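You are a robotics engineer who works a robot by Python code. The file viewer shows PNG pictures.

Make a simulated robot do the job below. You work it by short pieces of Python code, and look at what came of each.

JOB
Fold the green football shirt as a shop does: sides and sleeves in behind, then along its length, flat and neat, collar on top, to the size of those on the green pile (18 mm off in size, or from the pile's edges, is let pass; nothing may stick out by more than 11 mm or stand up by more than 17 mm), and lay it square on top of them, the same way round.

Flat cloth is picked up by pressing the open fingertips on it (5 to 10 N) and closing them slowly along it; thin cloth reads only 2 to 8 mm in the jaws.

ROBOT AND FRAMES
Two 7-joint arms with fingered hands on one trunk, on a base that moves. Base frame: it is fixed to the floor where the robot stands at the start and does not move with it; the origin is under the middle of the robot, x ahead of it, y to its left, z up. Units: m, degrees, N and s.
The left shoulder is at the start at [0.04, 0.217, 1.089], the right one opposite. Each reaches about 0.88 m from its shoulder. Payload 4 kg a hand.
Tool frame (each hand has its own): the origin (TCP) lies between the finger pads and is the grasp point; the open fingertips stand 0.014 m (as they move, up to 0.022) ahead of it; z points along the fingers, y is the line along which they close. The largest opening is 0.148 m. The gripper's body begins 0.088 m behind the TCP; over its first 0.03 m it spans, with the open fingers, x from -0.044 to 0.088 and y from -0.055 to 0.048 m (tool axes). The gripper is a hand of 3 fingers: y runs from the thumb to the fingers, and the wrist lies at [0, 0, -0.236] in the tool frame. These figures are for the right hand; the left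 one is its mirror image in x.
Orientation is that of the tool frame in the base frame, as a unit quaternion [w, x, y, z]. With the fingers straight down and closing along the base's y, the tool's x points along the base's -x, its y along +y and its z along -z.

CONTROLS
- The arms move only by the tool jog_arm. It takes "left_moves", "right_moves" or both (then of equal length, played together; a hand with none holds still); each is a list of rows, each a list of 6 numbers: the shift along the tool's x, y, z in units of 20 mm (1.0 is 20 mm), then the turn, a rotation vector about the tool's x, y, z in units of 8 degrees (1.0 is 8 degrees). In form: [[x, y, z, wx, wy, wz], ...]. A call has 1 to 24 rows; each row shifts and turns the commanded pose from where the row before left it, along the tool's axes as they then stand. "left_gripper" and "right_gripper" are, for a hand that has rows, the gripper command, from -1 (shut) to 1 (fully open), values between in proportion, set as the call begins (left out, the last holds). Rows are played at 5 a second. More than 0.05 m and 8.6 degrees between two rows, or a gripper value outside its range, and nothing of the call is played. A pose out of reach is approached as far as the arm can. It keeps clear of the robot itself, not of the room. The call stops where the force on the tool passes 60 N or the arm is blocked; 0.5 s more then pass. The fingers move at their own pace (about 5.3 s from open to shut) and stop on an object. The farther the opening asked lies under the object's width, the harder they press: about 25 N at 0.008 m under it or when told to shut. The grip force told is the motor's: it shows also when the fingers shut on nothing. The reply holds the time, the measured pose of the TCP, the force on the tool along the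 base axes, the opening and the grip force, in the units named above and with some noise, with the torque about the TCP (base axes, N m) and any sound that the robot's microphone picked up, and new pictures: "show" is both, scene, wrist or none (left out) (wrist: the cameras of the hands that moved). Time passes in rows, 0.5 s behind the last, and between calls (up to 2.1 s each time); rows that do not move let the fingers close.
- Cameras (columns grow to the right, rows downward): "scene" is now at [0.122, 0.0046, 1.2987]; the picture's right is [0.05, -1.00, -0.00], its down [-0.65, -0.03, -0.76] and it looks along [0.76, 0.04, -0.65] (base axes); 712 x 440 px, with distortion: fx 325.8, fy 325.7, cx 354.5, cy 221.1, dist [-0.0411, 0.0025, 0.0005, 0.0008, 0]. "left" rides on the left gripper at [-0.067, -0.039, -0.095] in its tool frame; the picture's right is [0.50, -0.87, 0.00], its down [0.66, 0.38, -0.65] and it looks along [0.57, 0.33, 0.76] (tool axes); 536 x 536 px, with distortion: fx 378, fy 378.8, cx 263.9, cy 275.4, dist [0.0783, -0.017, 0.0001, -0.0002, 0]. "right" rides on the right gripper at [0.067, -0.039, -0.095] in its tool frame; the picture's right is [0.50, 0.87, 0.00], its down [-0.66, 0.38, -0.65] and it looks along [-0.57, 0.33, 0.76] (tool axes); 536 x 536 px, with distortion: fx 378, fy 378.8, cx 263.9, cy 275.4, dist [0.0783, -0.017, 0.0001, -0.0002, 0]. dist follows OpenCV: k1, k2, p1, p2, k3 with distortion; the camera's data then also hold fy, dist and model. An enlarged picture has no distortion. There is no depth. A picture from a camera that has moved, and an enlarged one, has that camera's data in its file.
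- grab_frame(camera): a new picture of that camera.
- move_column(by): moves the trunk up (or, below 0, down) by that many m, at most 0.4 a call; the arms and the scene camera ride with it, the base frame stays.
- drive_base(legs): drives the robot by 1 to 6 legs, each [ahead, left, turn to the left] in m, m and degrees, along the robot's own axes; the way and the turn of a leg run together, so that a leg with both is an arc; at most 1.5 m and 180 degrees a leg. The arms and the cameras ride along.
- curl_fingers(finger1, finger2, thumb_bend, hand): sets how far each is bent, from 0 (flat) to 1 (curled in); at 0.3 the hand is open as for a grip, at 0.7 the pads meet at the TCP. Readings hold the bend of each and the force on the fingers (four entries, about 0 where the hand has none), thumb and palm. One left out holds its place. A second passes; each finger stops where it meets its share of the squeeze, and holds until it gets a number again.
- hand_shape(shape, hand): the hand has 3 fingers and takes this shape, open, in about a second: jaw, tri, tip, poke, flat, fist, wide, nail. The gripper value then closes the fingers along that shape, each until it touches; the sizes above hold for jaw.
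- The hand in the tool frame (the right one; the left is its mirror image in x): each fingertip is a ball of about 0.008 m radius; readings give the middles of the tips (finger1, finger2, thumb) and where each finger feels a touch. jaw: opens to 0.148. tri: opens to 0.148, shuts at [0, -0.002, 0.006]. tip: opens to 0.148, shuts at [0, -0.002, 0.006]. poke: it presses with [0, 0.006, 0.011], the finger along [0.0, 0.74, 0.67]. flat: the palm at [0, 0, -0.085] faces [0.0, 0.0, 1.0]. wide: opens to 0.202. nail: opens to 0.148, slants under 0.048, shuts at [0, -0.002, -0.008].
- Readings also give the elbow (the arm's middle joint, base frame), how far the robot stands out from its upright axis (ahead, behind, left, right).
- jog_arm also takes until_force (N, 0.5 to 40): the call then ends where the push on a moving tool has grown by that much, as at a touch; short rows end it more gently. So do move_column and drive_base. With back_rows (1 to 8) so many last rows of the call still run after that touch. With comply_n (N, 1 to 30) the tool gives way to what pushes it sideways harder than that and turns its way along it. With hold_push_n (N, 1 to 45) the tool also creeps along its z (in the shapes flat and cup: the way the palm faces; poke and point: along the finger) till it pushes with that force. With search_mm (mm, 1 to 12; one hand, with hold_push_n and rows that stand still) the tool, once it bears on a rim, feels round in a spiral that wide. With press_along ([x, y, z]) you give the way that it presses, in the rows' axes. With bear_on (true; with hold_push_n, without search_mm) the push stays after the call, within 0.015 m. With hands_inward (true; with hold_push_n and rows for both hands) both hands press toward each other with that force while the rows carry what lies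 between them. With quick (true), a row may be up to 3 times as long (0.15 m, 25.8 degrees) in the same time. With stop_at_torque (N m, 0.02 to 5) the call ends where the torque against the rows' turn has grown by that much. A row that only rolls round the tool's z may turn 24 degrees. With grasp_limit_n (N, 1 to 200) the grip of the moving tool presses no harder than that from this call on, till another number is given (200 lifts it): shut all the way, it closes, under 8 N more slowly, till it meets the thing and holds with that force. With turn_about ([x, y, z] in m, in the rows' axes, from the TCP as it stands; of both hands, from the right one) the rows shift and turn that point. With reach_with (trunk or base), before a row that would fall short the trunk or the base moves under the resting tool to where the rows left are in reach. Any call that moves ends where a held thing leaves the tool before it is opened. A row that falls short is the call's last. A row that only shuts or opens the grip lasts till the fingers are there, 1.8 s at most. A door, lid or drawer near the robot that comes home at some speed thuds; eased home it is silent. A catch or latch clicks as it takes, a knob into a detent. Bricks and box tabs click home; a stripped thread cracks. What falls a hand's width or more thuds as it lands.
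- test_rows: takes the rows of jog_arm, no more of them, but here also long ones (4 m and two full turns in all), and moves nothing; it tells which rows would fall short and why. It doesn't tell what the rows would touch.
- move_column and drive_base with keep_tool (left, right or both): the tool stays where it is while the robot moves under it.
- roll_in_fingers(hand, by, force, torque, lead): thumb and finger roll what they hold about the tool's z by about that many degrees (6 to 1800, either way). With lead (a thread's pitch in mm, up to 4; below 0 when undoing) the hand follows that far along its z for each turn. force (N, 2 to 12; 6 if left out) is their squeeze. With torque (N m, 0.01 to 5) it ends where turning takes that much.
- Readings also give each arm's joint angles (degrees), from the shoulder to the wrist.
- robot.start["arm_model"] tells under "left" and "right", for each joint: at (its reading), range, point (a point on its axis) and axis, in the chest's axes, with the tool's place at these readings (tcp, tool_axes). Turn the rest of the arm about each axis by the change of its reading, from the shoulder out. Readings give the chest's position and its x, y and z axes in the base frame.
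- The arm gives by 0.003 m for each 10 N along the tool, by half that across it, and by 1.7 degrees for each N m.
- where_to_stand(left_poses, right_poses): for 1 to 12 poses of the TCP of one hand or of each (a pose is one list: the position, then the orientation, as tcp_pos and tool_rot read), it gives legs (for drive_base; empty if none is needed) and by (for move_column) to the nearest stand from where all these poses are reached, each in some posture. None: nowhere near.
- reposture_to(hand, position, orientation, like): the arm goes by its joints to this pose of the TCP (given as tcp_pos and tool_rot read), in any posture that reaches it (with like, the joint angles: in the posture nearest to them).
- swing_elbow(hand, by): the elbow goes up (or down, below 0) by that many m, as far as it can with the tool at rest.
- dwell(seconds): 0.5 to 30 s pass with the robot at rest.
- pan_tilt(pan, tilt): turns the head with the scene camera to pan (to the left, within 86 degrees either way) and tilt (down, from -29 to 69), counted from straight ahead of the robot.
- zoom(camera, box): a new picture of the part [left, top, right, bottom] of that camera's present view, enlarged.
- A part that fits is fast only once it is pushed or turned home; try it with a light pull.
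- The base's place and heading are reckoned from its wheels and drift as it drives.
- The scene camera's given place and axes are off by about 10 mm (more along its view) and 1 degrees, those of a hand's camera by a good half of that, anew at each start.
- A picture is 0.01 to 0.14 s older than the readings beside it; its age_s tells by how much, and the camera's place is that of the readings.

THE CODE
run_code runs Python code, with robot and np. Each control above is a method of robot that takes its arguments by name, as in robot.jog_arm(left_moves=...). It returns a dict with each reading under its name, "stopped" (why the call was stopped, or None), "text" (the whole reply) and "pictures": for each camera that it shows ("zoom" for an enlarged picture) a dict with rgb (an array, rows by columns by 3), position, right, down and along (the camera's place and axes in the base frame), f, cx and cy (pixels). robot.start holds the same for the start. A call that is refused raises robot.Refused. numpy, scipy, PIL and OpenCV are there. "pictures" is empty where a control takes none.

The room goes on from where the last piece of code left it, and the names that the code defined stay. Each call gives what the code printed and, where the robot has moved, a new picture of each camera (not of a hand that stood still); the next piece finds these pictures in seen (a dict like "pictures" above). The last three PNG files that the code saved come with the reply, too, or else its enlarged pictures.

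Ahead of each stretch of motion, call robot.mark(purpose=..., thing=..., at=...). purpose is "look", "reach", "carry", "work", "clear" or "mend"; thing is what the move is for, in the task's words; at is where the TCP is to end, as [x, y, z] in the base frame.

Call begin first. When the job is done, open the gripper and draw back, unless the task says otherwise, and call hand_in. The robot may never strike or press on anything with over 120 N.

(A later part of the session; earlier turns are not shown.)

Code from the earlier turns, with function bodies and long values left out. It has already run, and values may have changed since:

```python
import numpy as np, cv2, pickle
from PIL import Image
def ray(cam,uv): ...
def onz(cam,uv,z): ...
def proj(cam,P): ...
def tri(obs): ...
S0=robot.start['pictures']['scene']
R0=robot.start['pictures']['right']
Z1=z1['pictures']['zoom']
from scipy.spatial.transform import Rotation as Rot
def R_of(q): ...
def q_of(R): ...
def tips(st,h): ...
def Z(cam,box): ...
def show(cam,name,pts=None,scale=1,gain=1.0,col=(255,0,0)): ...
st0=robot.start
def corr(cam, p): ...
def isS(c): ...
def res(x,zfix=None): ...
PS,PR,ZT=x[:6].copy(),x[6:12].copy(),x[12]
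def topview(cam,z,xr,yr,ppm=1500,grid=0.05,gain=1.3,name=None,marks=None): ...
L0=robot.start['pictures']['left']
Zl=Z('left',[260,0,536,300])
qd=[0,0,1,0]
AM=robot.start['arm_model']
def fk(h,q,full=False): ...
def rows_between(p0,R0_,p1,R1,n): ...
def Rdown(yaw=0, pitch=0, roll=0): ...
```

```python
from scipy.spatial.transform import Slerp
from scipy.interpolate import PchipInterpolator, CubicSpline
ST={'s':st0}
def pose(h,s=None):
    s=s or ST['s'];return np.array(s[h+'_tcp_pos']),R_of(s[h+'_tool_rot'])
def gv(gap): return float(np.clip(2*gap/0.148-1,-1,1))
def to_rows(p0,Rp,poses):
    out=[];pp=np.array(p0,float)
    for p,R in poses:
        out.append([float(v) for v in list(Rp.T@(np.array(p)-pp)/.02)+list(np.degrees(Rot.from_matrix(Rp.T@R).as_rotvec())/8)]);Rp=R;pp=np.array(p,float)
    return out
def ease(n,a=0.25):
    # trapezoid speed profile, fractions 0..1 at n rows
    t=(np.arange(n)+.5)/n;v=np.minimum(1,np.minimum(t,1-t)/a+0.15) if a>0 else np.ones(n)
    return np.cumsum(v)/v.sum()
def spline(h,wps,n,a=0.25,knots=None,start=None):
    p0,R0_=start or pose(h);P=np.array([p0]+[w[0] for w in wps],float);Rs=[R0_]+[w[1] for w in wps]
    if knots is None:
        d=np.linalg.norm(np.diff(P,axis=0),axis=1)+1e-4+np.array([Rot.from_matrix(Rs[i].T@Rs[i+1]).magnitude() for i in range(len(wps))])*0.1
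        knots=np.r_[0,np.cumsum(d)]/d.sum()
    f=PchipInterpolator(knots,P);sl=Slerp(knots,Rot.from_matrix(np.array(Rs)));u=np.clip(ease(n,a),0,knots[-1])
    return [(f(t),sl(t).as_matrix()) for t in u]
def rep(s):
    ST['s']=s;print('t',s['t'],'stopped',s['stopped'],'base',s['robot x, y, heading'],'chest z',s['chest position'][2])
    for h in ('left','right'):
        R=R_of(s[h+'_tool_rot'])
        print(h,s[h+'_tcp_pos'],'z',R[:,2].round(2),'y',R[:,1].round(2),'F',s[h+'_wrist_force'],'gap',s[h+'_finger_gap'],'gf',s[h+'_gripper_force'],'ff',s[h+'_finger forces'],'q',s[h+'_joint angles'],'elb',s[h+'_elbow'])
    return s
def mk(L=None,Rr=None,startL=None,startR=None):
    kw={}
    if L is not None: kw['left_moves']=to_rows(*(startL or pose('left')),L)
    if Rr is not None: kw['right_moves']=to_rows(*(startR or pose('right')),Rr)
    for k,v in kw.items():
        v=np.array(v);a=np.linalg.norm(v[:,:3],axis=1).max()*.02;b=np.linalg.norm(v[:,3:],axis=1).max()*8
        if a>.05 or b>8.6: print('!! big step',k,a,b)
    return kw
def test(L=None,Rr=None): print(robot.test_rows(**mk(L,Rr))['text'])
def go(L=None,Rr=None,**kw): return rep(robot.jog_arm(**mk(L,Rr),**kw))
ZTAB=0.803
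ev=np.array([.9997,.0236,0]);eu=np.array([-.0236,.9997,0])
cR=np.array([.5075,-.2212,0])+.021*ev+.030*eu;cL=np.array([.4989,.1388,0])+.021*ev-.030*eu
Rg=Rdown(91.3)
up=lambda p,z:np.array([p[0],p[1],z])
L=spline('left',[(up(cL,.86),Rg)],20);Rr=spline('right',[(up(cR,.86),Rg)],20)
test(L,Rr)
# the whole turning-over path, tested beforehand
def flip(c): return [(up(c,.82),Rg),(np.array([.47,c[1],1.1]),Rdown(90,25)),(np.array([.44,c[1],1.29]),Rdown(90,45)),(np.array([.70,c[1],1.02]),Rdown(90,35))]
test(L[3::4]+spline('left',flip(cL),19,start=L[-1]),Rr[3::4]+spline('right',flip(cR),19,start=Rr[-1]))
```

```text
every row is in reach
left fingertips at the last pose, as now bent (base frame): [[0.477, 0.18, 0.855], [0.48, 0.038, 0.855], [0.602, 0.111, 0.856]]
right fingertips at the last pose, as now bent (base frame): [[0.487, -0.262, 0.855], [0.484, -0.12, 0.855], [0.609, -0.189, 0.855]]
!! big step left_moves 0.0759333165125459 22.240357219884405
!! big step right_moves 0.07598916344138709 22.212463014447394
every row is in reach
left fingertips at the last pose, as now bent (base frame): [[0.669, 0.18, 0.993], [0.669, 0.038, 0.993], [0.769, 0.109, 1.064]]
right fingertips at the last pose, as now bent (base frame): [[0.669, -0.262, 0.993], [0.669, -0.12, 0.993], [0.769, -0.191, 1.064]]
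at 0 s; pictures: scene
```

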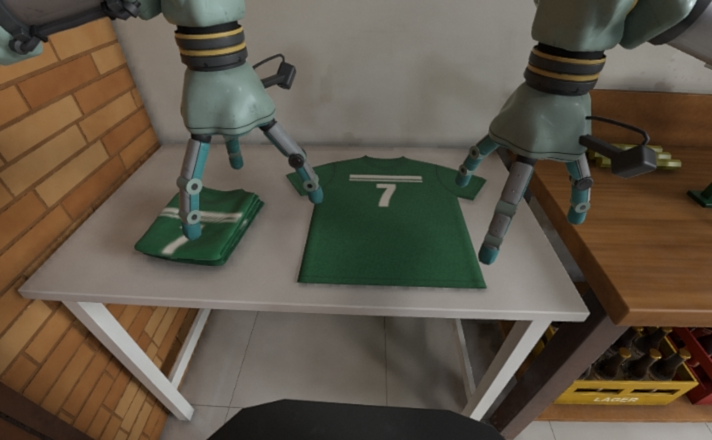

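```python
robot.mark(purpose='reach',thing='hem corners of the green football shirt',at=[float(cR[0]),float(cR[1]),0.82])
s=go(L,Rr,left_gripper=gv(.04),right_gripper=gv(.04),show='both')
print(s['left_fingertips'],s['right_fingertips'],s['left_bend'])
P1=s['pictures']
topview(P1['left'],ZT,(.42,.65),(0,.22),ppm=3000,grid=.02,name='a.png',marks=tips(s,'left'),gain=1.8)
topview(corr(P1['right'],PR),ZT,(.42,.65),(-.3,-.08),ppm=3000,grid=.02,name='b.png',marks=tips(s,'right'));
```

```text
t 5.4 stopped None base [0.0015, -0.0008, 0.1] chest z 1.0888
left [0.5196, 0.1099, 0.8615] z [-0.  0. -1.] y [-1.   -0.02  0.  ] F [0.5, 0.2, 0.1] gap 0.0389 gf 0.0 ff [0.0, 0.0, 0.0, 0.0, 0.1, 0.0] q [87.1, 26.5, -83.5, 94.1, -131.9, 117.4, 28.9] elb [0.38, 0.353, 1.076]
right [0.5266, -0.1903, 0.8612] z [-0. -0. -1.] y [-1.   -0.02  0.  ] F [0.0, 0.2, 0.1] gap 0.0413 gf 0.2 ff [0.1, 0.0, 0.0, 0.1, 0.1, 0.0] q [95.7, 36.5, -96.9, 95.2, -118.5, 104.0, 24.6] elb [0.35, -0.41, 1.117]
[[-0.0235, 0.0141, 0.0064], [0.0235, 0.0135, 0.006], [-0.0004, -0.0277, 0.0057]] [[0.0242, 0.0136, 0.0048], [-0.0239, 0.0141, 0.0052], [0.0002, -0.0276, 0.0057]] [0.59, 0.59, 0.6]
at 5 s; pictures: scene, right, left, a.png, b.png
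```

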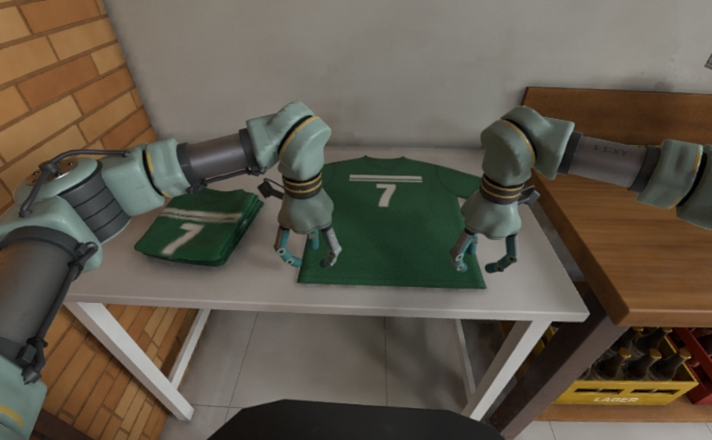

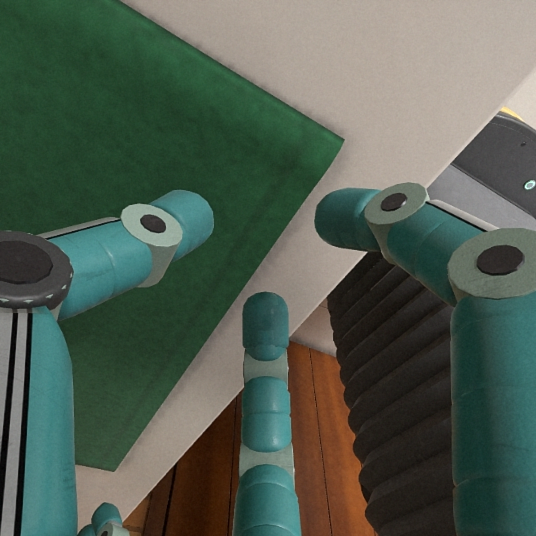

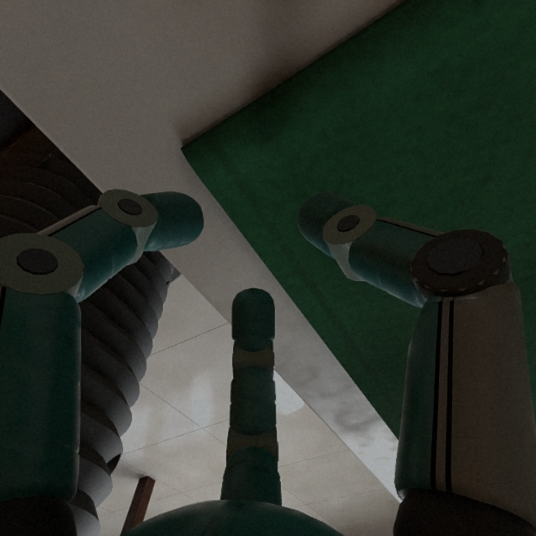

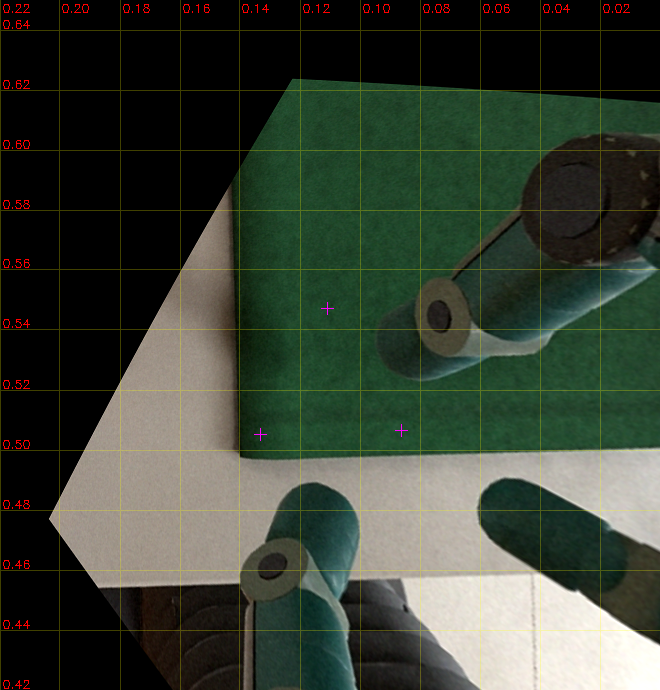

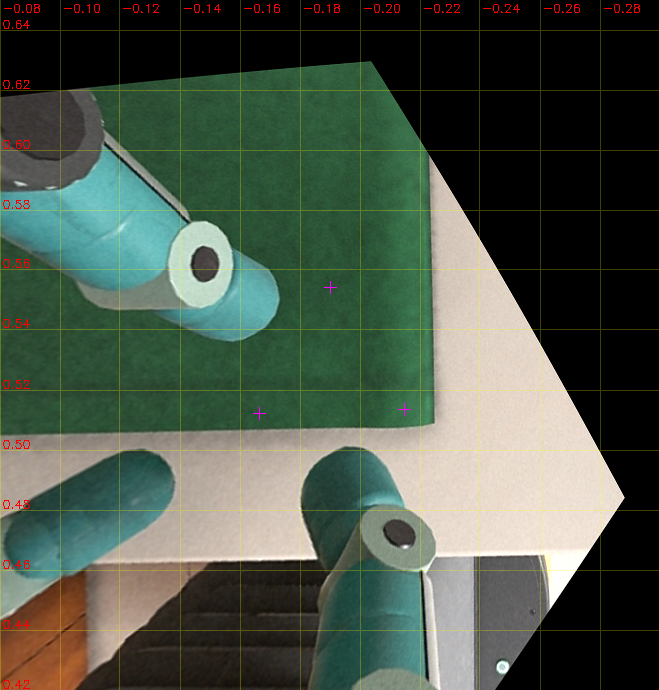

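```python
Zpile=Z('scene',[125,175,275,275]);show(Zpile,'a.png',gain=1.5)
L=spline('left',[(up(cL,.826),Rg)],4);Rr=spline('right',[(up(cR,.826),Rg)],4)
L+=[(up(cL,z),Rg) for z in np.arange(.823,.806,-.003)];Rr+=[(up(cR,z),Rg) for z in np.arange(.823,.806,-.003)]
s=go(L,Rr,until_force=4)
print(s['text'])
```

```text
t 8.6 stopped stopped in row 10 (right hand): the force on the tool changed by as much as was asked; the commanded pose now lies on the row's line, as far along as the tool got base [0.0015, -0.0008, 0.1] chest z 1.0887
left [0.5207, 0.109, 0.8164] z [ 0. -0. -1.] y [-1.   -0.03 -0.  ] F [-0.1, -0.5, 2.2] gap 0.0394 gf 0.1 ff [0.0, 0.0, 0.1, 0.1, 0.0, 0.0] q [82.1, 26.6, -84.2, 93.7, -134.2, 112.7, 31.0] elb [0.377, 0.353, 1.046]
right [0.5281, -0.1909, 0.8169] z [ 0.  0. -1.] y [-1.   -0.03 -0.  ] F [-0.4, 0.4, 3.5] gap 0.04 gf 0.1 ff [0.1, 0.0, 0.0, 0.0, 0.0, 0.0] q [90.7, 36.5, -97.4, 94.7, -120.9, 99.4, 26.2] elb [0.351, -0.41, 1.09]
t: 8.6
left_tcp_pos: [0.5207, 0.109, 0.8164]
left_tool_rot: [0.0, 0.716, -0.698, 0.002]
left_wrist_force: [-0.1, -0.5, 2.2]
left_torque: [-0.06, -0.02, 0.02]
left_finger_gap: 0.0394
left_gripper_force: 0.1
left_shape: jaw
left_bend: [0.59, 0.59, 0.6]
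left_finger forces: [0.0, 0.0, 0.1, 0.1, 0.0, 0.0]
left_fingertips: [[-0.0235, 0.0141, 0.0064], [0.0235, 0.0135, 0.006], [-0.0004, -0.0277, 0.0057]]
left_joint angles: [82.1, 26.6, -84.2, 93.7, -134.2, 112.7, 31.0]
left_elbow: [0.377, 0.353, 1.046]
right_tcp_pos: [0.5281, -0.1909, 0.8169]
right_tool_rot: [-0.002, 0.716, -0.698, 0.001]
right_wrist_force: [-0.4, 0.4, 3.5]
right_torque: [0.01, 0.02, 0.01]
right_finger_gap: 0.04
right_gripper_force: 0.1
right_shape: jaw
right_bend: [0.6, 0.59, 0.59]
right_finger forces: [0.1, 0.0, 0.0, 0.0, 0.0, 0.0]
right_fingertips: [[0.0244, 0.014, 0.0061], [-0.0233, 0.0136, 0.0057], [0.0002, -0.0276, 0.0057]]
right_joint angles: [90.7, 36.5, -97.4, 94.7, -120.9, 99.4, 26.2]
right_elbow: [0.351, -0.41, 1.09]
left joints allow a turn about the tool's z of: [210.0, -160.0]
right joints allow a turn about the tool's z of: [170.0, -200.0]
trunk travel left (down, up): [-0.259, 0.246]
robot x, y, heading: [0.0015, -0.0008, 0.1]
stands out: [0.6, 0.28, 0.42, 0.48]
chest position: [0.005, -0.0004, 1.0887]
chest axes: [[1.0, 0.0, -0.0046], [0.0, 1.0, 0.0003], [0.0046, -0.0003, 1.0]]
head pan, tilt: [2.7, 40.1]
stopped in row 10 (right hand): the force on the tool changed by as much as was asked; the commanded pose now lies on the row's line, as far along as the tool got
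at 9 s; pictures: scene, right, left, a.png
```

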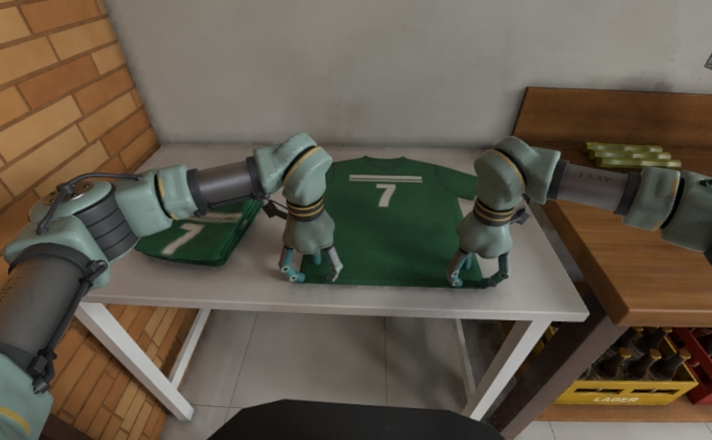

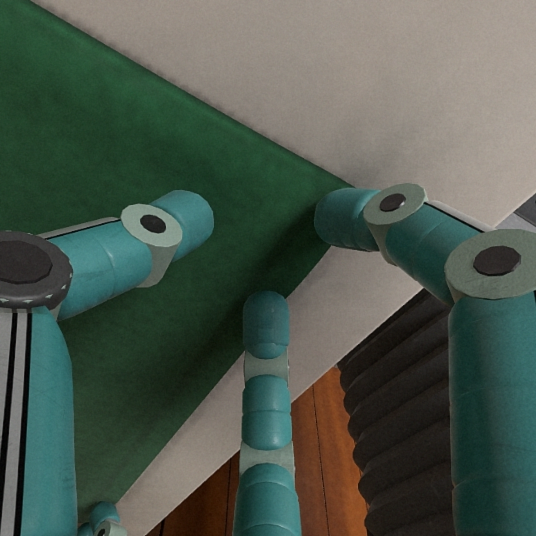

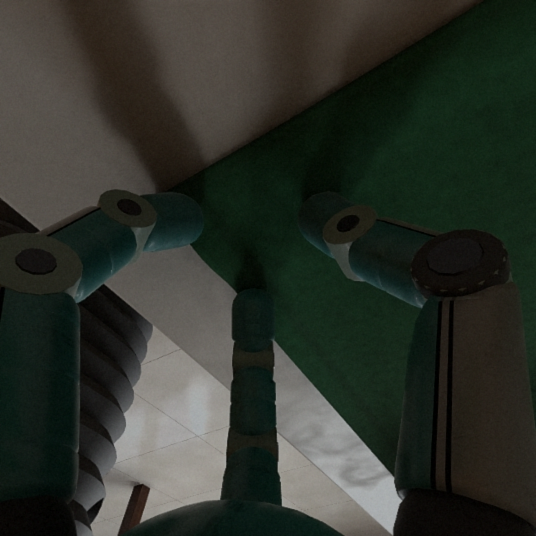

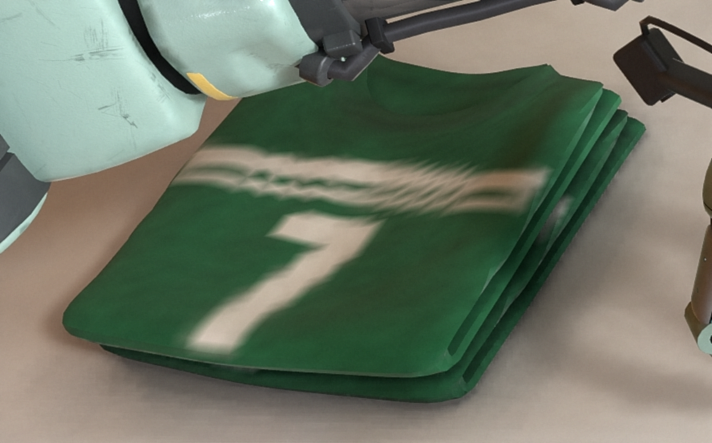

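```python
Z0=[[0.]*6]
s=rep(robot.jog_arm(left_moves=Z0*2,right_moves=Z0*2,hold_push_n=7))
pl,Rl=pose('left');pr,Rr_=pose('right')
fr=[.1,.28,.46,.64,.82,1,1,1,1,1]
L=[(pl-eu*.013*f,Rl) for f in fr];Rr=[(pr+eu*.013*f,Rr_) for f in fr]
s=go(L,Rr,left_gripper=-1,right_gripper=-1,hold_push_n=7)
print(s['left_fingertips'],s['right_fingertips'])
```

```text
t 9.7 stopped None base [0.0015, -0.0008, 0.1] chest z 1.0888
left [0.5207, 0.1088, 0.8157] z [ 0.01 -0.   -1.  ] y [-1.   -0.03 -0.01] F [-0.2, -0.2, 5.4] gap 0.0402 gf 0.0 ff [0.0, 0.1, 0.0, 0.0, 0.0, 0.1] q [82.0, 26.5, -84.3, 93.7, -134.4, 112.6, 31.1] elb [0.377, 0.353, 1.045]
right [0.5285, -0.191, 0.8163] z [ 0.01  0.   -1.  ] y [-1.   -0.03 -0.01] F [-0.3, 0.4, 5.3] gap 0.0421 gf 2.3 ff [0.0, 0.0, 0.1, 0.0, 0.1, 0.0] q [90.6, 36.4, -97.4, 94.5, -120.9, 99.2, 26.2] elb [0.352, -0.409, 1.089]
t 12.3 stopped None base [0.0015, -0.0008, 0.1] chest z 1.0888
left [0.5212, 0.0957, 0.8157] z [ 0.01 -0.   -1.  ] y [-1.   -0.02 -0.01] F [0.6, 0.2, 5.5] gap 0.003 gf 24.7 ff [0.0, 0.1, 0.0, 0.0, 0.0, 0.0] q [82.1, 24.7, -84.4, 92.7, -134.5, 112.7, 31.9] elb [0.382, 0.342, 1.045]
right [0.5285, -0.1784, 0.813] z [ 0.01  0.   -1.  ] y [-1.   -0.03 -0.01] F [0.2, -2.0, 7.6] gap 0.0173 gf 24.5 ff [0.1, 0.1, 0.0, 0.0, 0.0, 0.0] q [90.1, 34.8, -97.2, 94.4, -121.4, 99.0, 27.8] elb [0.357, -0.401, 1.086]
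[[-0.0081, 0.0051, 0.006], [0.0087, 0.0061, 0.0059], [0.0, -0.0077, 0.0046]] [[0.0069, 0.0041, 0.0014], [-0.0075, 0.0012, 0.0013], [-0.0008, -0.009, 0.0022]]
at 12 s; pictures: scene, right, left
```

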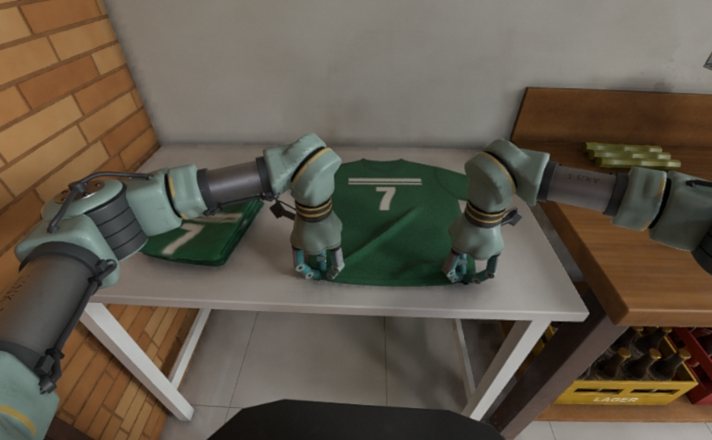

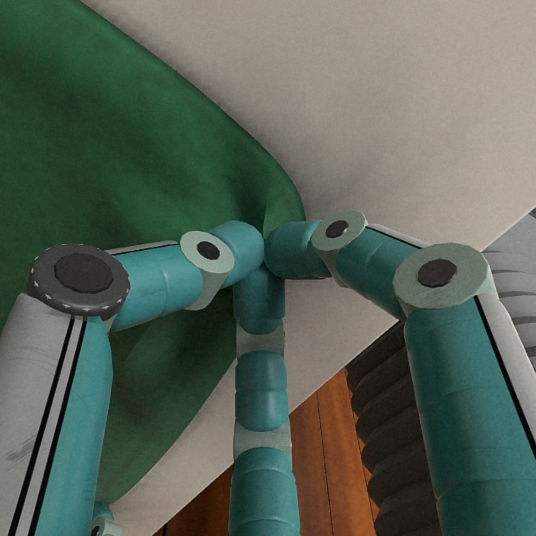

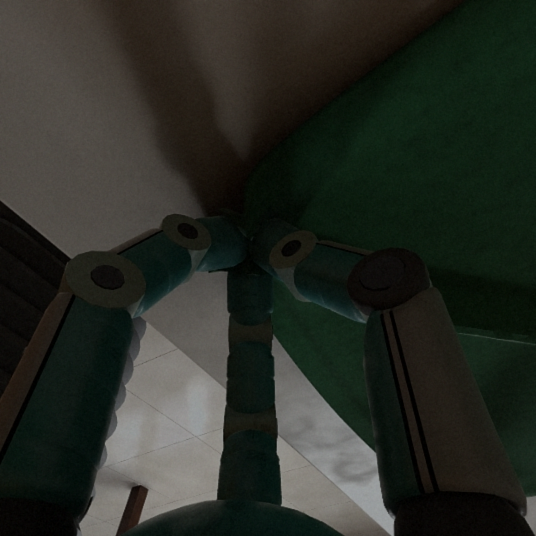

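```python
a=Z('left',[180,170,320,310]);b=Z('right',[195,180,335,320]);c=Z('scene',[280,140,520,300])
show(a,'a.png',gain=3.5);show(b,'b.png',gain=1.4);show(c,'c.png',gain=1.5)
```

```text
at 12 s; pictures: a.png, b.png, c.png
```

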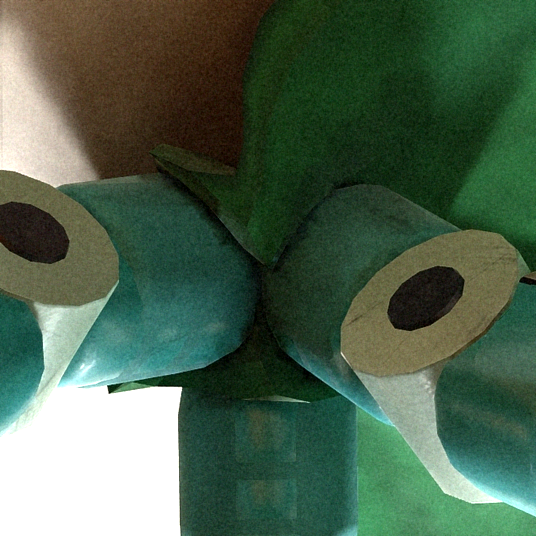

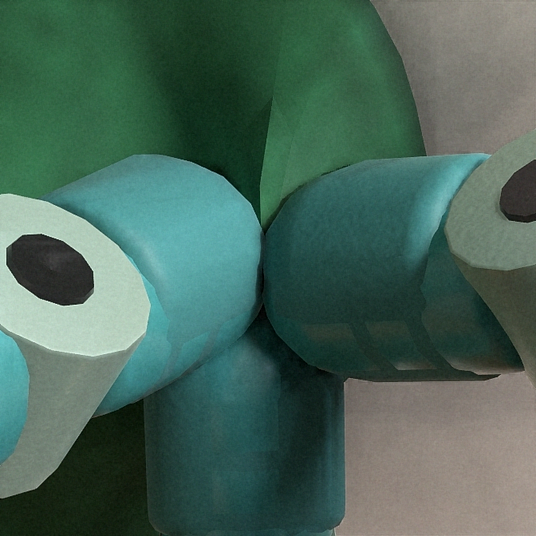

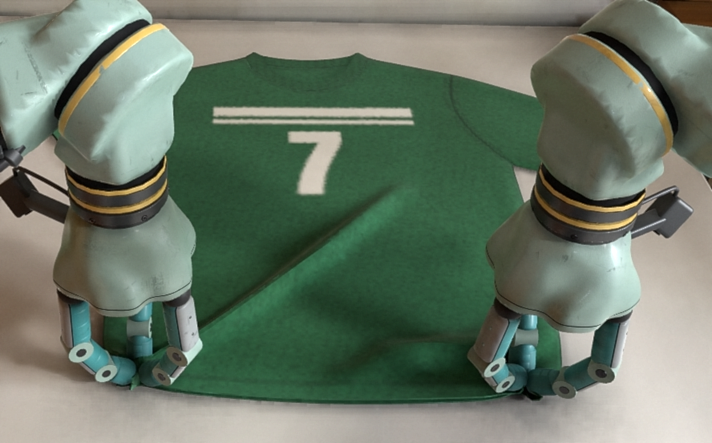

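```python
robot.mark(purpose='work',thing='turn the green football shirt face down',at=[0.44,-0.178,1.29])
pl,Rl=pose('left');pr,Rr_=pose('right')
L=spline('left',[(up(pl,.875),Rdown(91.3,3))],7);Rr=spline('right',[(up(pr,.875),Rdown(91.3,3))],7)
s=go(L,Rr)
print(s['left_fingertips'],s['right_fingertips'])
a=Z('left',[180,170,320,310]);b=Z('right',[195,180,335,320]);c=Z('scene',[280,140,520,300])
show(a,'a.png',gain=3.5);show(b,'b.png',gain=1.4);show(c,'c.png',gain=1.5)
```

```text
t 14.2 stopped None base [0.0015, -0.0008, 0.1] chest z 1.0888
left [0.5216, 0.0964, 0.8728] z [ 0.05  0.   -1.  ] y [-1.   -0.03 -0.05] F [0.1, -0.6, -0.8] gap 0.003 gf 24.9 ff [0.0, 0.0, 0.1, 0.0, 0.1, 0.0] q [88.5, 25.4, -83.6, 95.8, -132.7, 116.5, 32.4] elb [0.383, 0.346, 1.084]
right [0.5284, -0.1779, 0.8722] z [ 0.04 -0.   -1.  ] y [-1.   -0.03 -0.04] F [0.7, 0.6, -0.3] gap 0.017 gf 25.4 ff [0.0, 0.1, 0.1, 0.0, 0.1, 0.0] q [96.7, 35.7, -96.3, 97.3, -119.9, 103.7, 27.4] elb [0.352, -0.405, 1.123]
[[-0.0081, 0.0051, 0.006], [0.0087, 0.0061, 0.0059], [0.0005, -0.0071, 0.0047]] [[0.0069, 0.0041, 0.0014], [-0.0075, 0.0012, 0.0013], [-0.0008, -0.009, 0.0022]]
at 14 s; pictures: scene, right, left, a.png, b.png, c.png
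```

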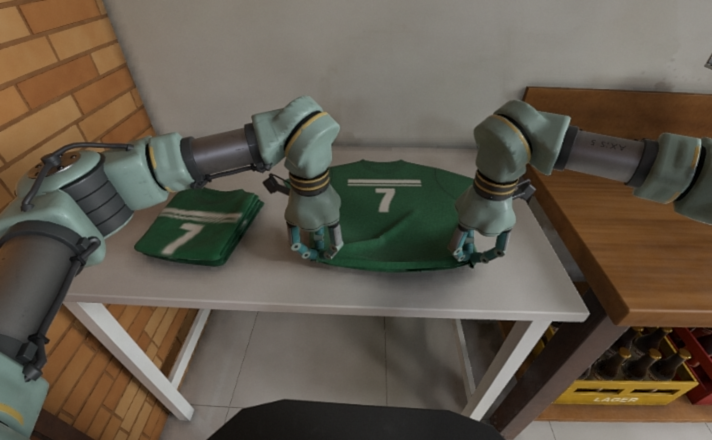

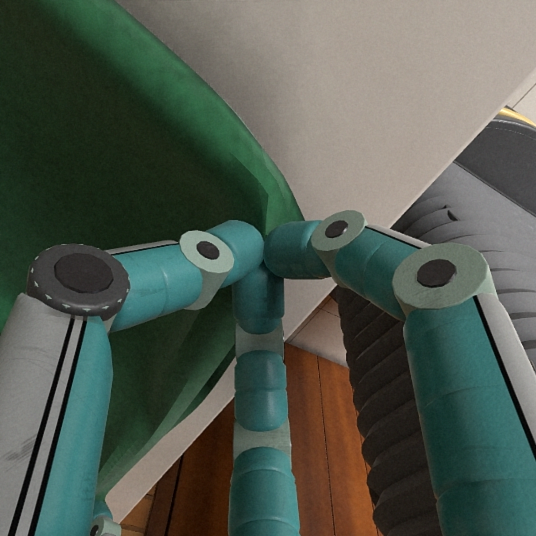

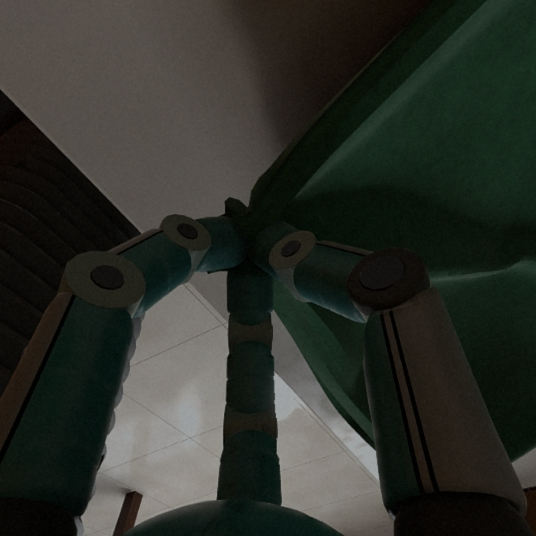

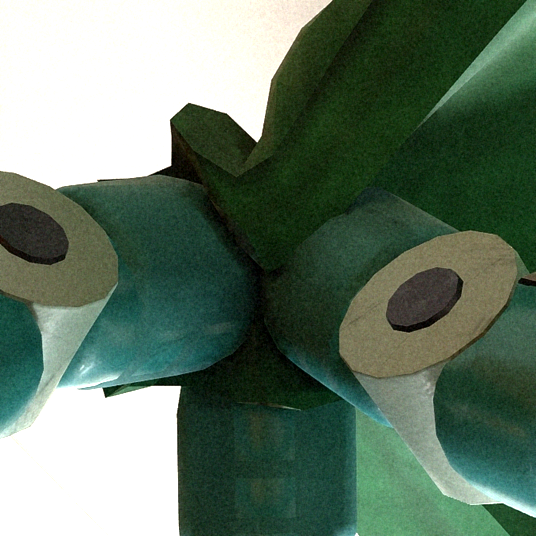

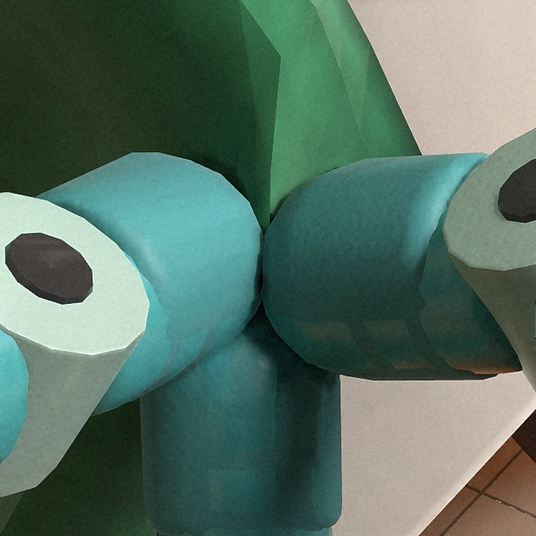

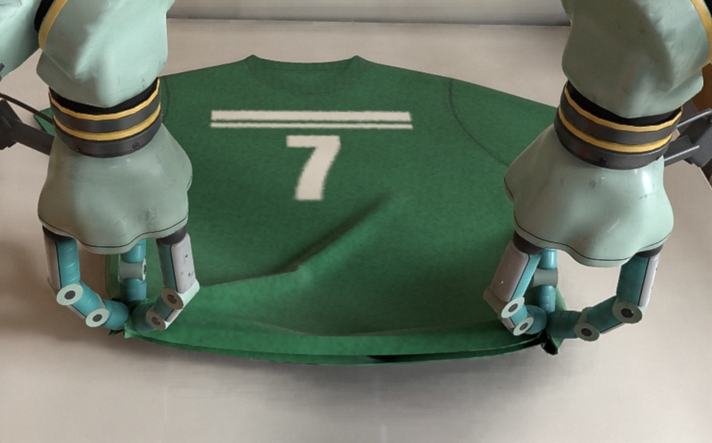

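```python
yc=-0.052;hw=0.141
def both(wps,n,a=0.25,yc_=None,hw_=None):
    y=yc if yc_ is None else yc_;w=hw if hw_ is None else hw_
    return (spline('left',[(np.array([x,y+w,z]),Rdown(90,p)) for x,z,p in wps],n,a),spline('right',[(np.array([x,y-w,z]),Rdown(90,p)) for x,z,p in wps],n,a))
L,Rr=both([(.505,1.08,22),(.455,1.30,45)],22)
test(L,Rr)
s=go(L,Rr)
c=Z('scene',[200,0,600,440]);show(c,'c.png',gain=1.5)
```

```text
every row is in reach
left fingertips at the last pose, as now bent (base frame): [[0.456, 0.098, 1.292], [0.456, 0.081, 1.292], [0.464, 0.09, 1.301]]
right fingertips at the last pose, as now bent (base frame): [[0.451, -0.201, 1.296], [0.453, -0.187, 1.298], [0.46, -0.194, 1.304]]
t 19.1 stopped None base [0.0015, -0.0008, 0.1] chest z 1.0889
left [0.4558, 0.0895, 1.2997] z [ 0.7  -0.   -0.71] y [-0.71  0.   -0.7 ] F [-0.1, -1.2, -4.0] gap 0.0032 gf 25.4 ff [0.0, 0.0, 0.0, 0.1, 0.0, 0.1] q [137.5, 24.6, -75.9, 98.8, -133.5, 132.0, 26.7] elb [0.267, 0.342, 1.348]
right [0.4525, -0.1945, 1.2995] z [ 0.71  0.01 -0.7 ] y [-0.7   0.   -0.71] F [4.9, 0.5, 2.1] gap 0.0151 gf 25.0 ff [0.0, 0.1, 0.0, 0.0, 0.0, 0.0] q [144.2, 40.4, -85.2, 104.2, -122.5, 121.5, 23.1] elb [0.212, -0.43, 1.333]
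at 19 s; pictures: scene, right, left, c.png
```

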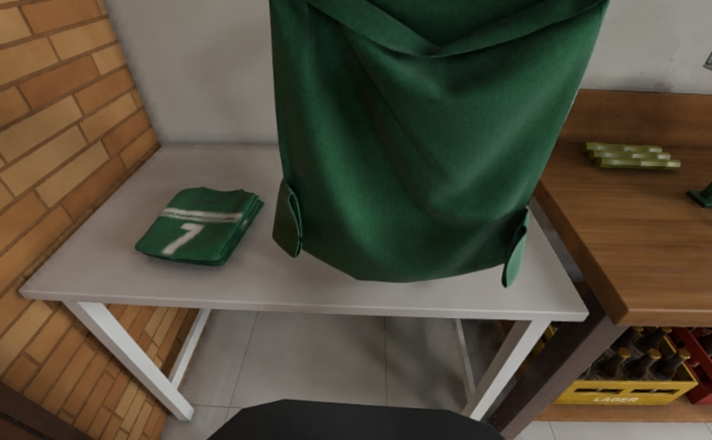

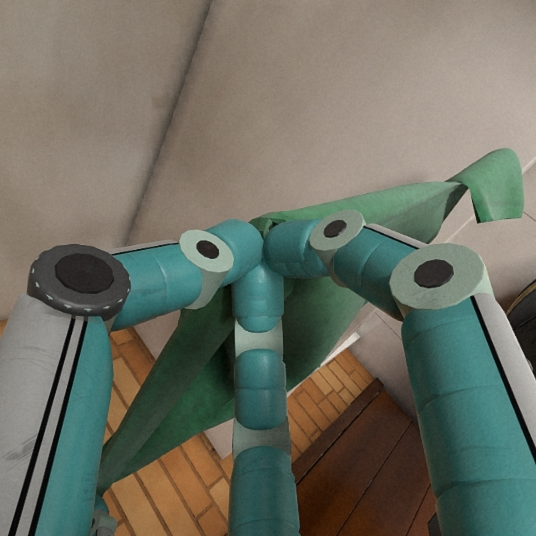

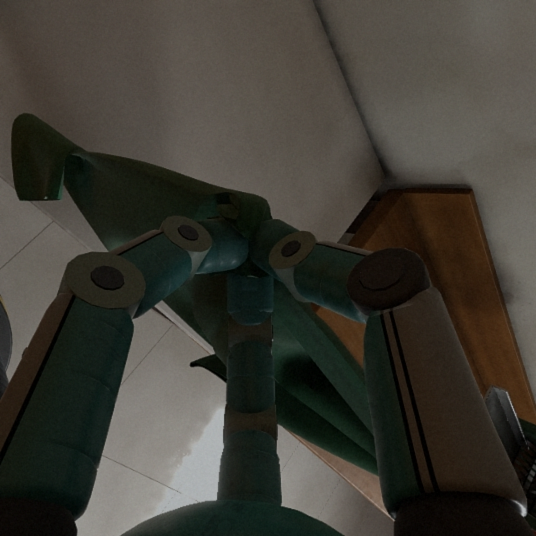

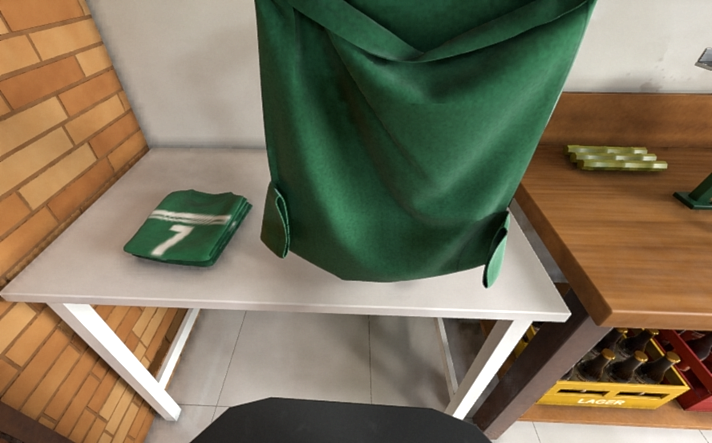

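```python
a=Z('scene',[265,160,535,328]);b=Z('right',[60,130,536,536]);c=Z('left',[0,90,440,530])
show(a,'a.png',gain=1.6);show(b,'b.png',gain=1.4);show(c,'c.png',gain=3.2)
```

```text
at 21 s; pictures: a.png, b.png, c.png
```

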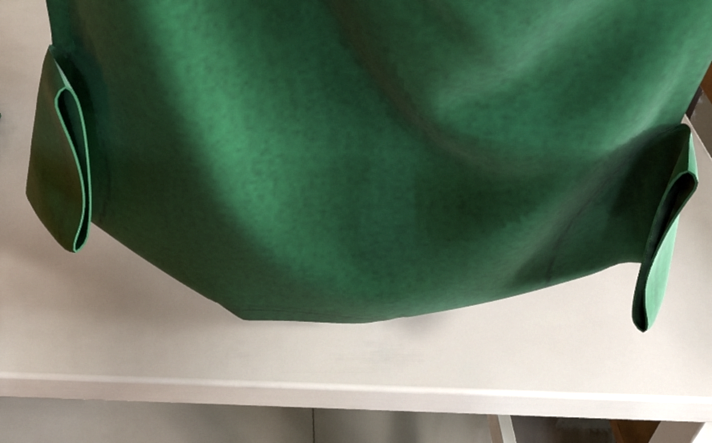

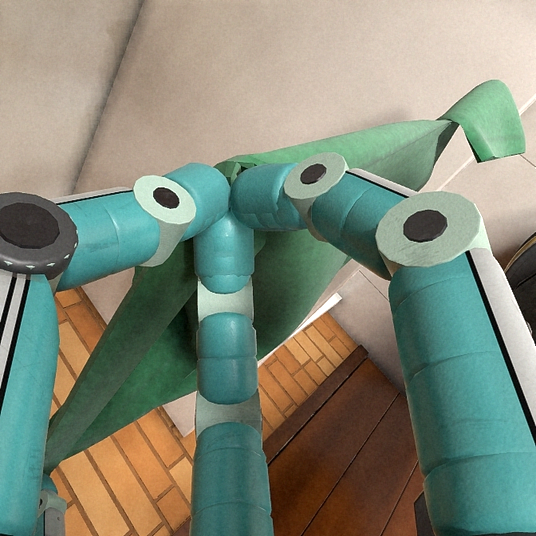

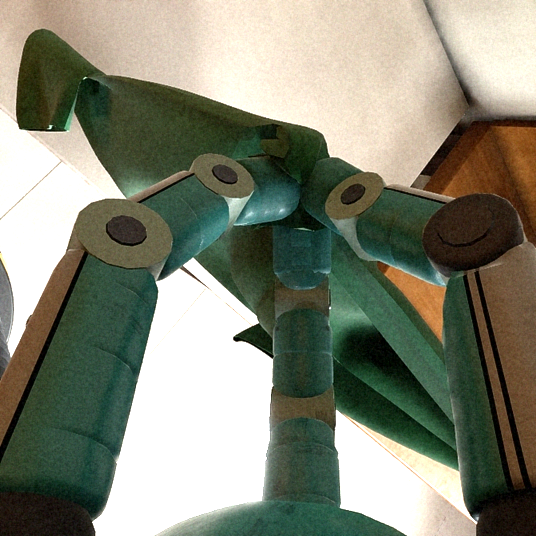

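```python
hw=0.152
L,Rr=both([(.42,1.31,45),(.385,1.275,45)],9)
test(L,Rr)
s=go(L,Rr)
a=Z('scene',[240,170,580,380]);show(a,'a.png',gain=1.6)
```

```text
every row is in reach
left fingertips at the last pose, as now bent (base frame): [[0.386, 0.107, 1.267], [0.384, 0.091, 1.267], [0.393, 0.1, 1.277]]
right fingertips at the last pose, as now bent (base frame): [[0.383, -0.21, 1.271], [0.385, -0.196, 1.274], [0.394, -0.203, 1.28]]
t 23.3 stopped None base [0.0015, -0.0008, 0.1] chest z 1.0889
left [0.3853, 0.0998, 1.2755] z [ 0.71  0.01 -0.71] y [-0.71 -0.   -0.71] F [-0.4, -2.2, -3.3] gap 0.0032 gf 25.2 ff [0.0, 0.0, 0.0, 0.0, 0.0, 0.0] q [139.8, 27.7, -71.3, 113.1, -129.9, 137.5, 36.0] elb [0.25, 0.361, 1.353]
right [0.3852, -0.2037, 1.2755] z [ 0.7  -0.   -0.71] y [-0.71  0.   -0.7 ] F [4.6, 1.7, 2.9] gap 0.0151 gf 24.8 ff [0.0, 0.0, 0.0, 0.0, 0.0, 0.0] q [147.7, 45.1, -81.7, 116.7, -118.8, 126.5, 29.2] elb [0.185, -0.454, 1.328]
at 23 s; pictures: scene, right, left, a.png
```

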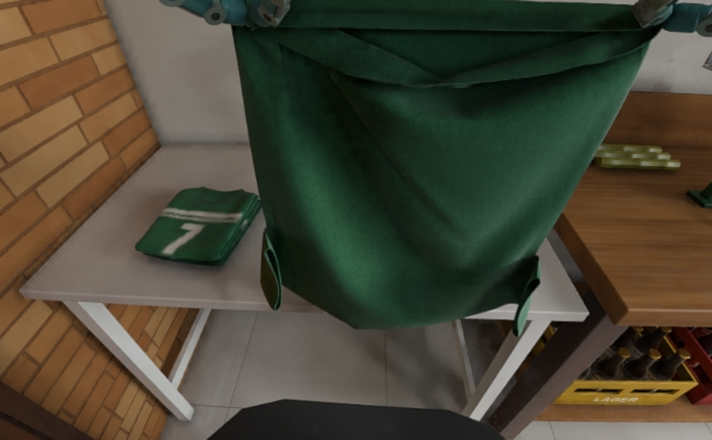

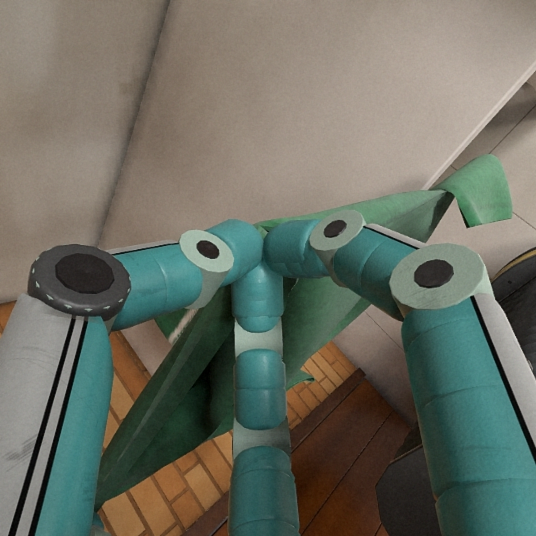

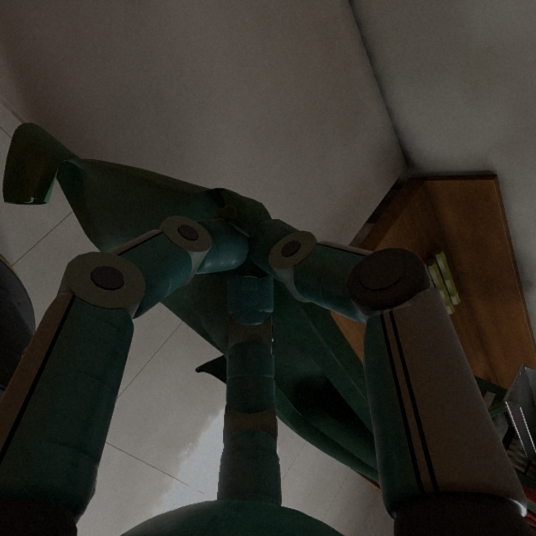

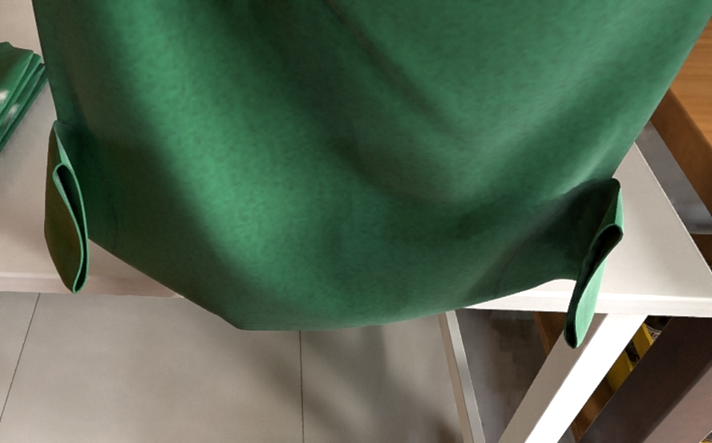

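```python
robot.mark(purpose='work',thing='lay the green football shirt face down',at=[0.905,-0.204,0.83])
L,Rr=both([(.43,1.205,45),(.54,1.145,45),(.66,1.065,42),(.755,.985,40)],20)
test(L,Rr)
s=go(L,Rr)
a=Z('scene',[240,130,580,340]);show(a,'a.png',gain=1.6)
```

```text
every row is in reach
left fingertips at the last pose, as now bent (base frame): [[0.754, 0.104, 0.977], [0.753, 0.088, 0.977], [0.763, 0.097, 0.985]]
right fingertips at the last pose, as now bent (base frame): [[0.754, -0.211, 0.981], [0.756, -0.197, 0.985], [0.764, -0.204, 0.989]]
t 28.1 stopped None base [0.0015, -0.0008, 0.1] chest z 1.0889
left [0.7543, 0.0965, 0.9842] z [ 0.64 -0.01 -0.77] y [-0.77  0.   -0.64] F [-1.2, -1.9, -2.9] gap 0.0032 gf 25.3 ff [0.0, 0.0, 0.0, 0.0, 0.0, 0.0] q [94.5, 16.2, -82.5, 66.0, -146.1, 87.3, 26.5] elb [0.398, 0.29, 1.122]
right [0.7553, -0.2048, 0.9854] z [ 0.65 -0.   -0.76] y [-0.76 -0.   -0.65] F [3.7, 2.1, 2.8] gap 0.0151 gf 25.6 ff [0.1, 0.0, 0.0, 0.0, 0.0, 0.1] q [97.7, 28.7, -89.1, 70.4, -136.0, 79.2, 23.5] elb [0.372, -0.366, 1.135]
at 28 s; pictures: scene, right, left, a.png
```

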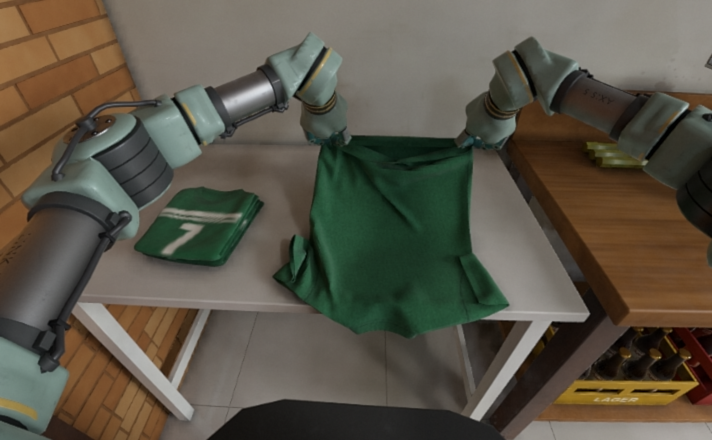

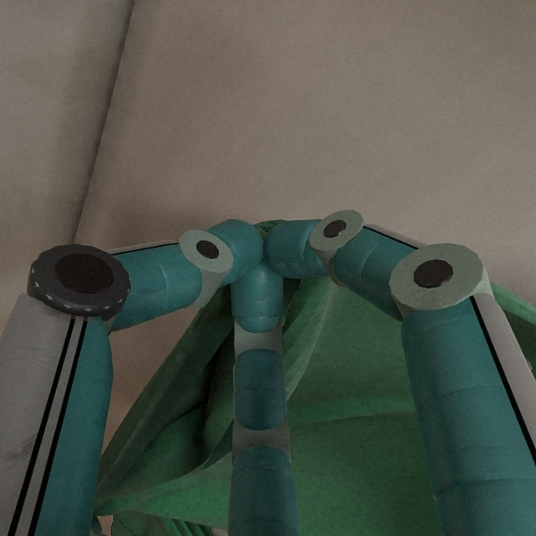

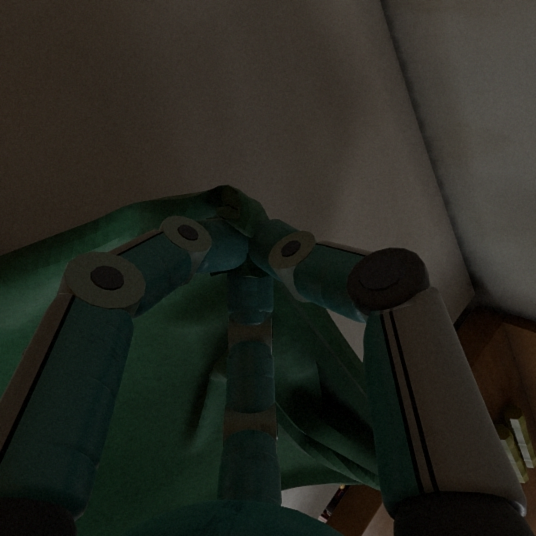

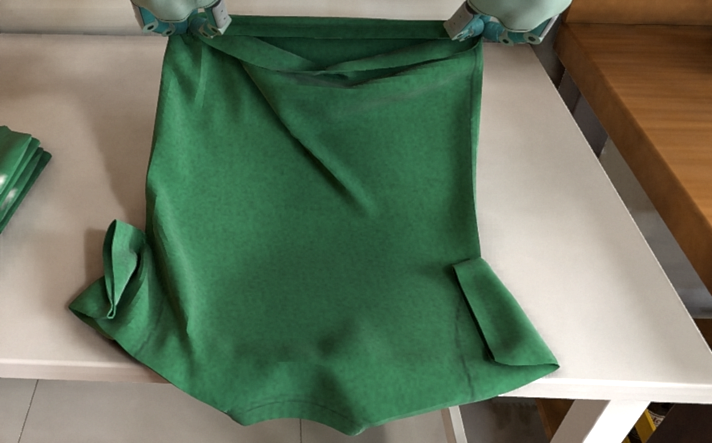

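```python
def cams(s): return {k:corr(v,{'scene':PS,'right':PR,'left':PL}[k]) for k,v in s.items() if k in('scene','left','right')}
PL=np.zeros(6)
C=cams(seen)
print(onz(C['scene'],[(357,336),(412,338),(273,276),(509,306)],.80))
s=rep(robot.drive_base(legs=[[0.16,-0.03,0]],keep_tool='both'))
print(s['stands out'])
```

```text
[[ 0.3987  0.0175  0.8   ]
 [ 0.4008 -0.0742  0.8   ]
 [ 0.5168  0.1912  0.8   ]
 [ 0.4745 -0.2549  0.8   ]]
t 32.6 stopped None base [0.1633, -0.0295, 0.0] chest z 1.0889
left [0.7562, 0.0962, 0.9846] z [ 0.64 -0.01 -0.77] y [-0.77 -0.   -0.64] F [0.0, -2.1, -3.0] gap 0.0032 gf 24.8 ff [0.1, 0.1, 0.0, 0.0, 0.0, 0.0] q [98.3, 33.8, -86.1, 112.3, -152.8, 104.7, 45.4] elb [0.518, 0.364, 1.138]
right [0.7572, -0.205, 0.9857] z [ 0.65 -0.   -0.76] y [-0.76 -0.   -0.65] F [4.5, 1.2, 2.6] gap 0.0151 gf 25.2 ff [0.0, 0.1, 0.1, 0.0, 0.0, 0.0] q [102.8, 40.4, -92.2, 113.9, -147.2, 96.8, 46.5] elb [0.492, -0.462, 1.155]
[0.62, 0.28, 0.46, 0.5]
at 33 s; pictures: scene
```

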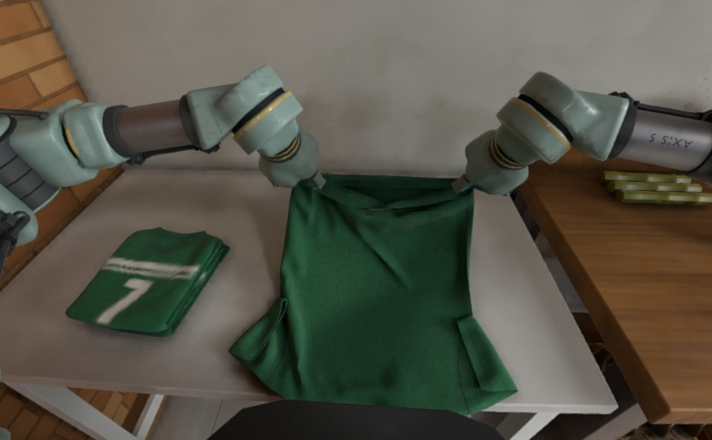

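```python
L,Rr=both([(.84,.905,30),(.895,.845,22),(.915,.828,20)],13)
test(L,Rr)
s=go(L,Rr)
a=Z('scene',[210,150,560,420]);show(a,'a.png',gain=1.6)
topview(corr(a,PS),ZT,(.4,1.02),(-.38,.28),ppm=1400,name='b.png');
```

```text
every row is in reach
left fingertips at the last pose, as now bent (base frame): [[0.912, 0.106, 0.821], [0.911, 0.09, 0.822], [0.923, 0.099, 0.826]]
right fingertips at the last pose, as now bent (base frame): [[0.912, -0.211, 0.825], [0.915, -0.197, 0.827], [0.924, -0.204, 0.829]]
t 36.6 stopped None base [0.1633, -0.0295, 0.0] chest z 1.0889
left [0.9145, 0.0994, 0.8283] z [ 0.34 -0.   -0.94] y [-0.94  0.   -0.34] F [0.3, -1.8, -1.2] gap 0.0032 gf 24.5 ff [0.1, 0.0, 0.1, 0.0, 0.0, 0.0] q [85.2, 6.9, -83.8, 34.1, -131.2, 84.3, 4.0] elb [0.567, 0.2001, 1.062]
right [0.9151, -0.2039, 0.8281] z [ 0.34  0.   -0.94] y [-0.94 -0.   -0.34] F [1.9, 1.5, 1.5] gap 0.0151 gf 25.1 ff [0.0, 0.1, 0.0, 0.0, 0.1, 0.0] q [86.8, 12.0, -90.0, 36.8, -123.4, 81.4, 3.2] elb [0.564, -0.294, 1.069]
at 37 s; pictures: scene, right, left, a.png, b.png
```

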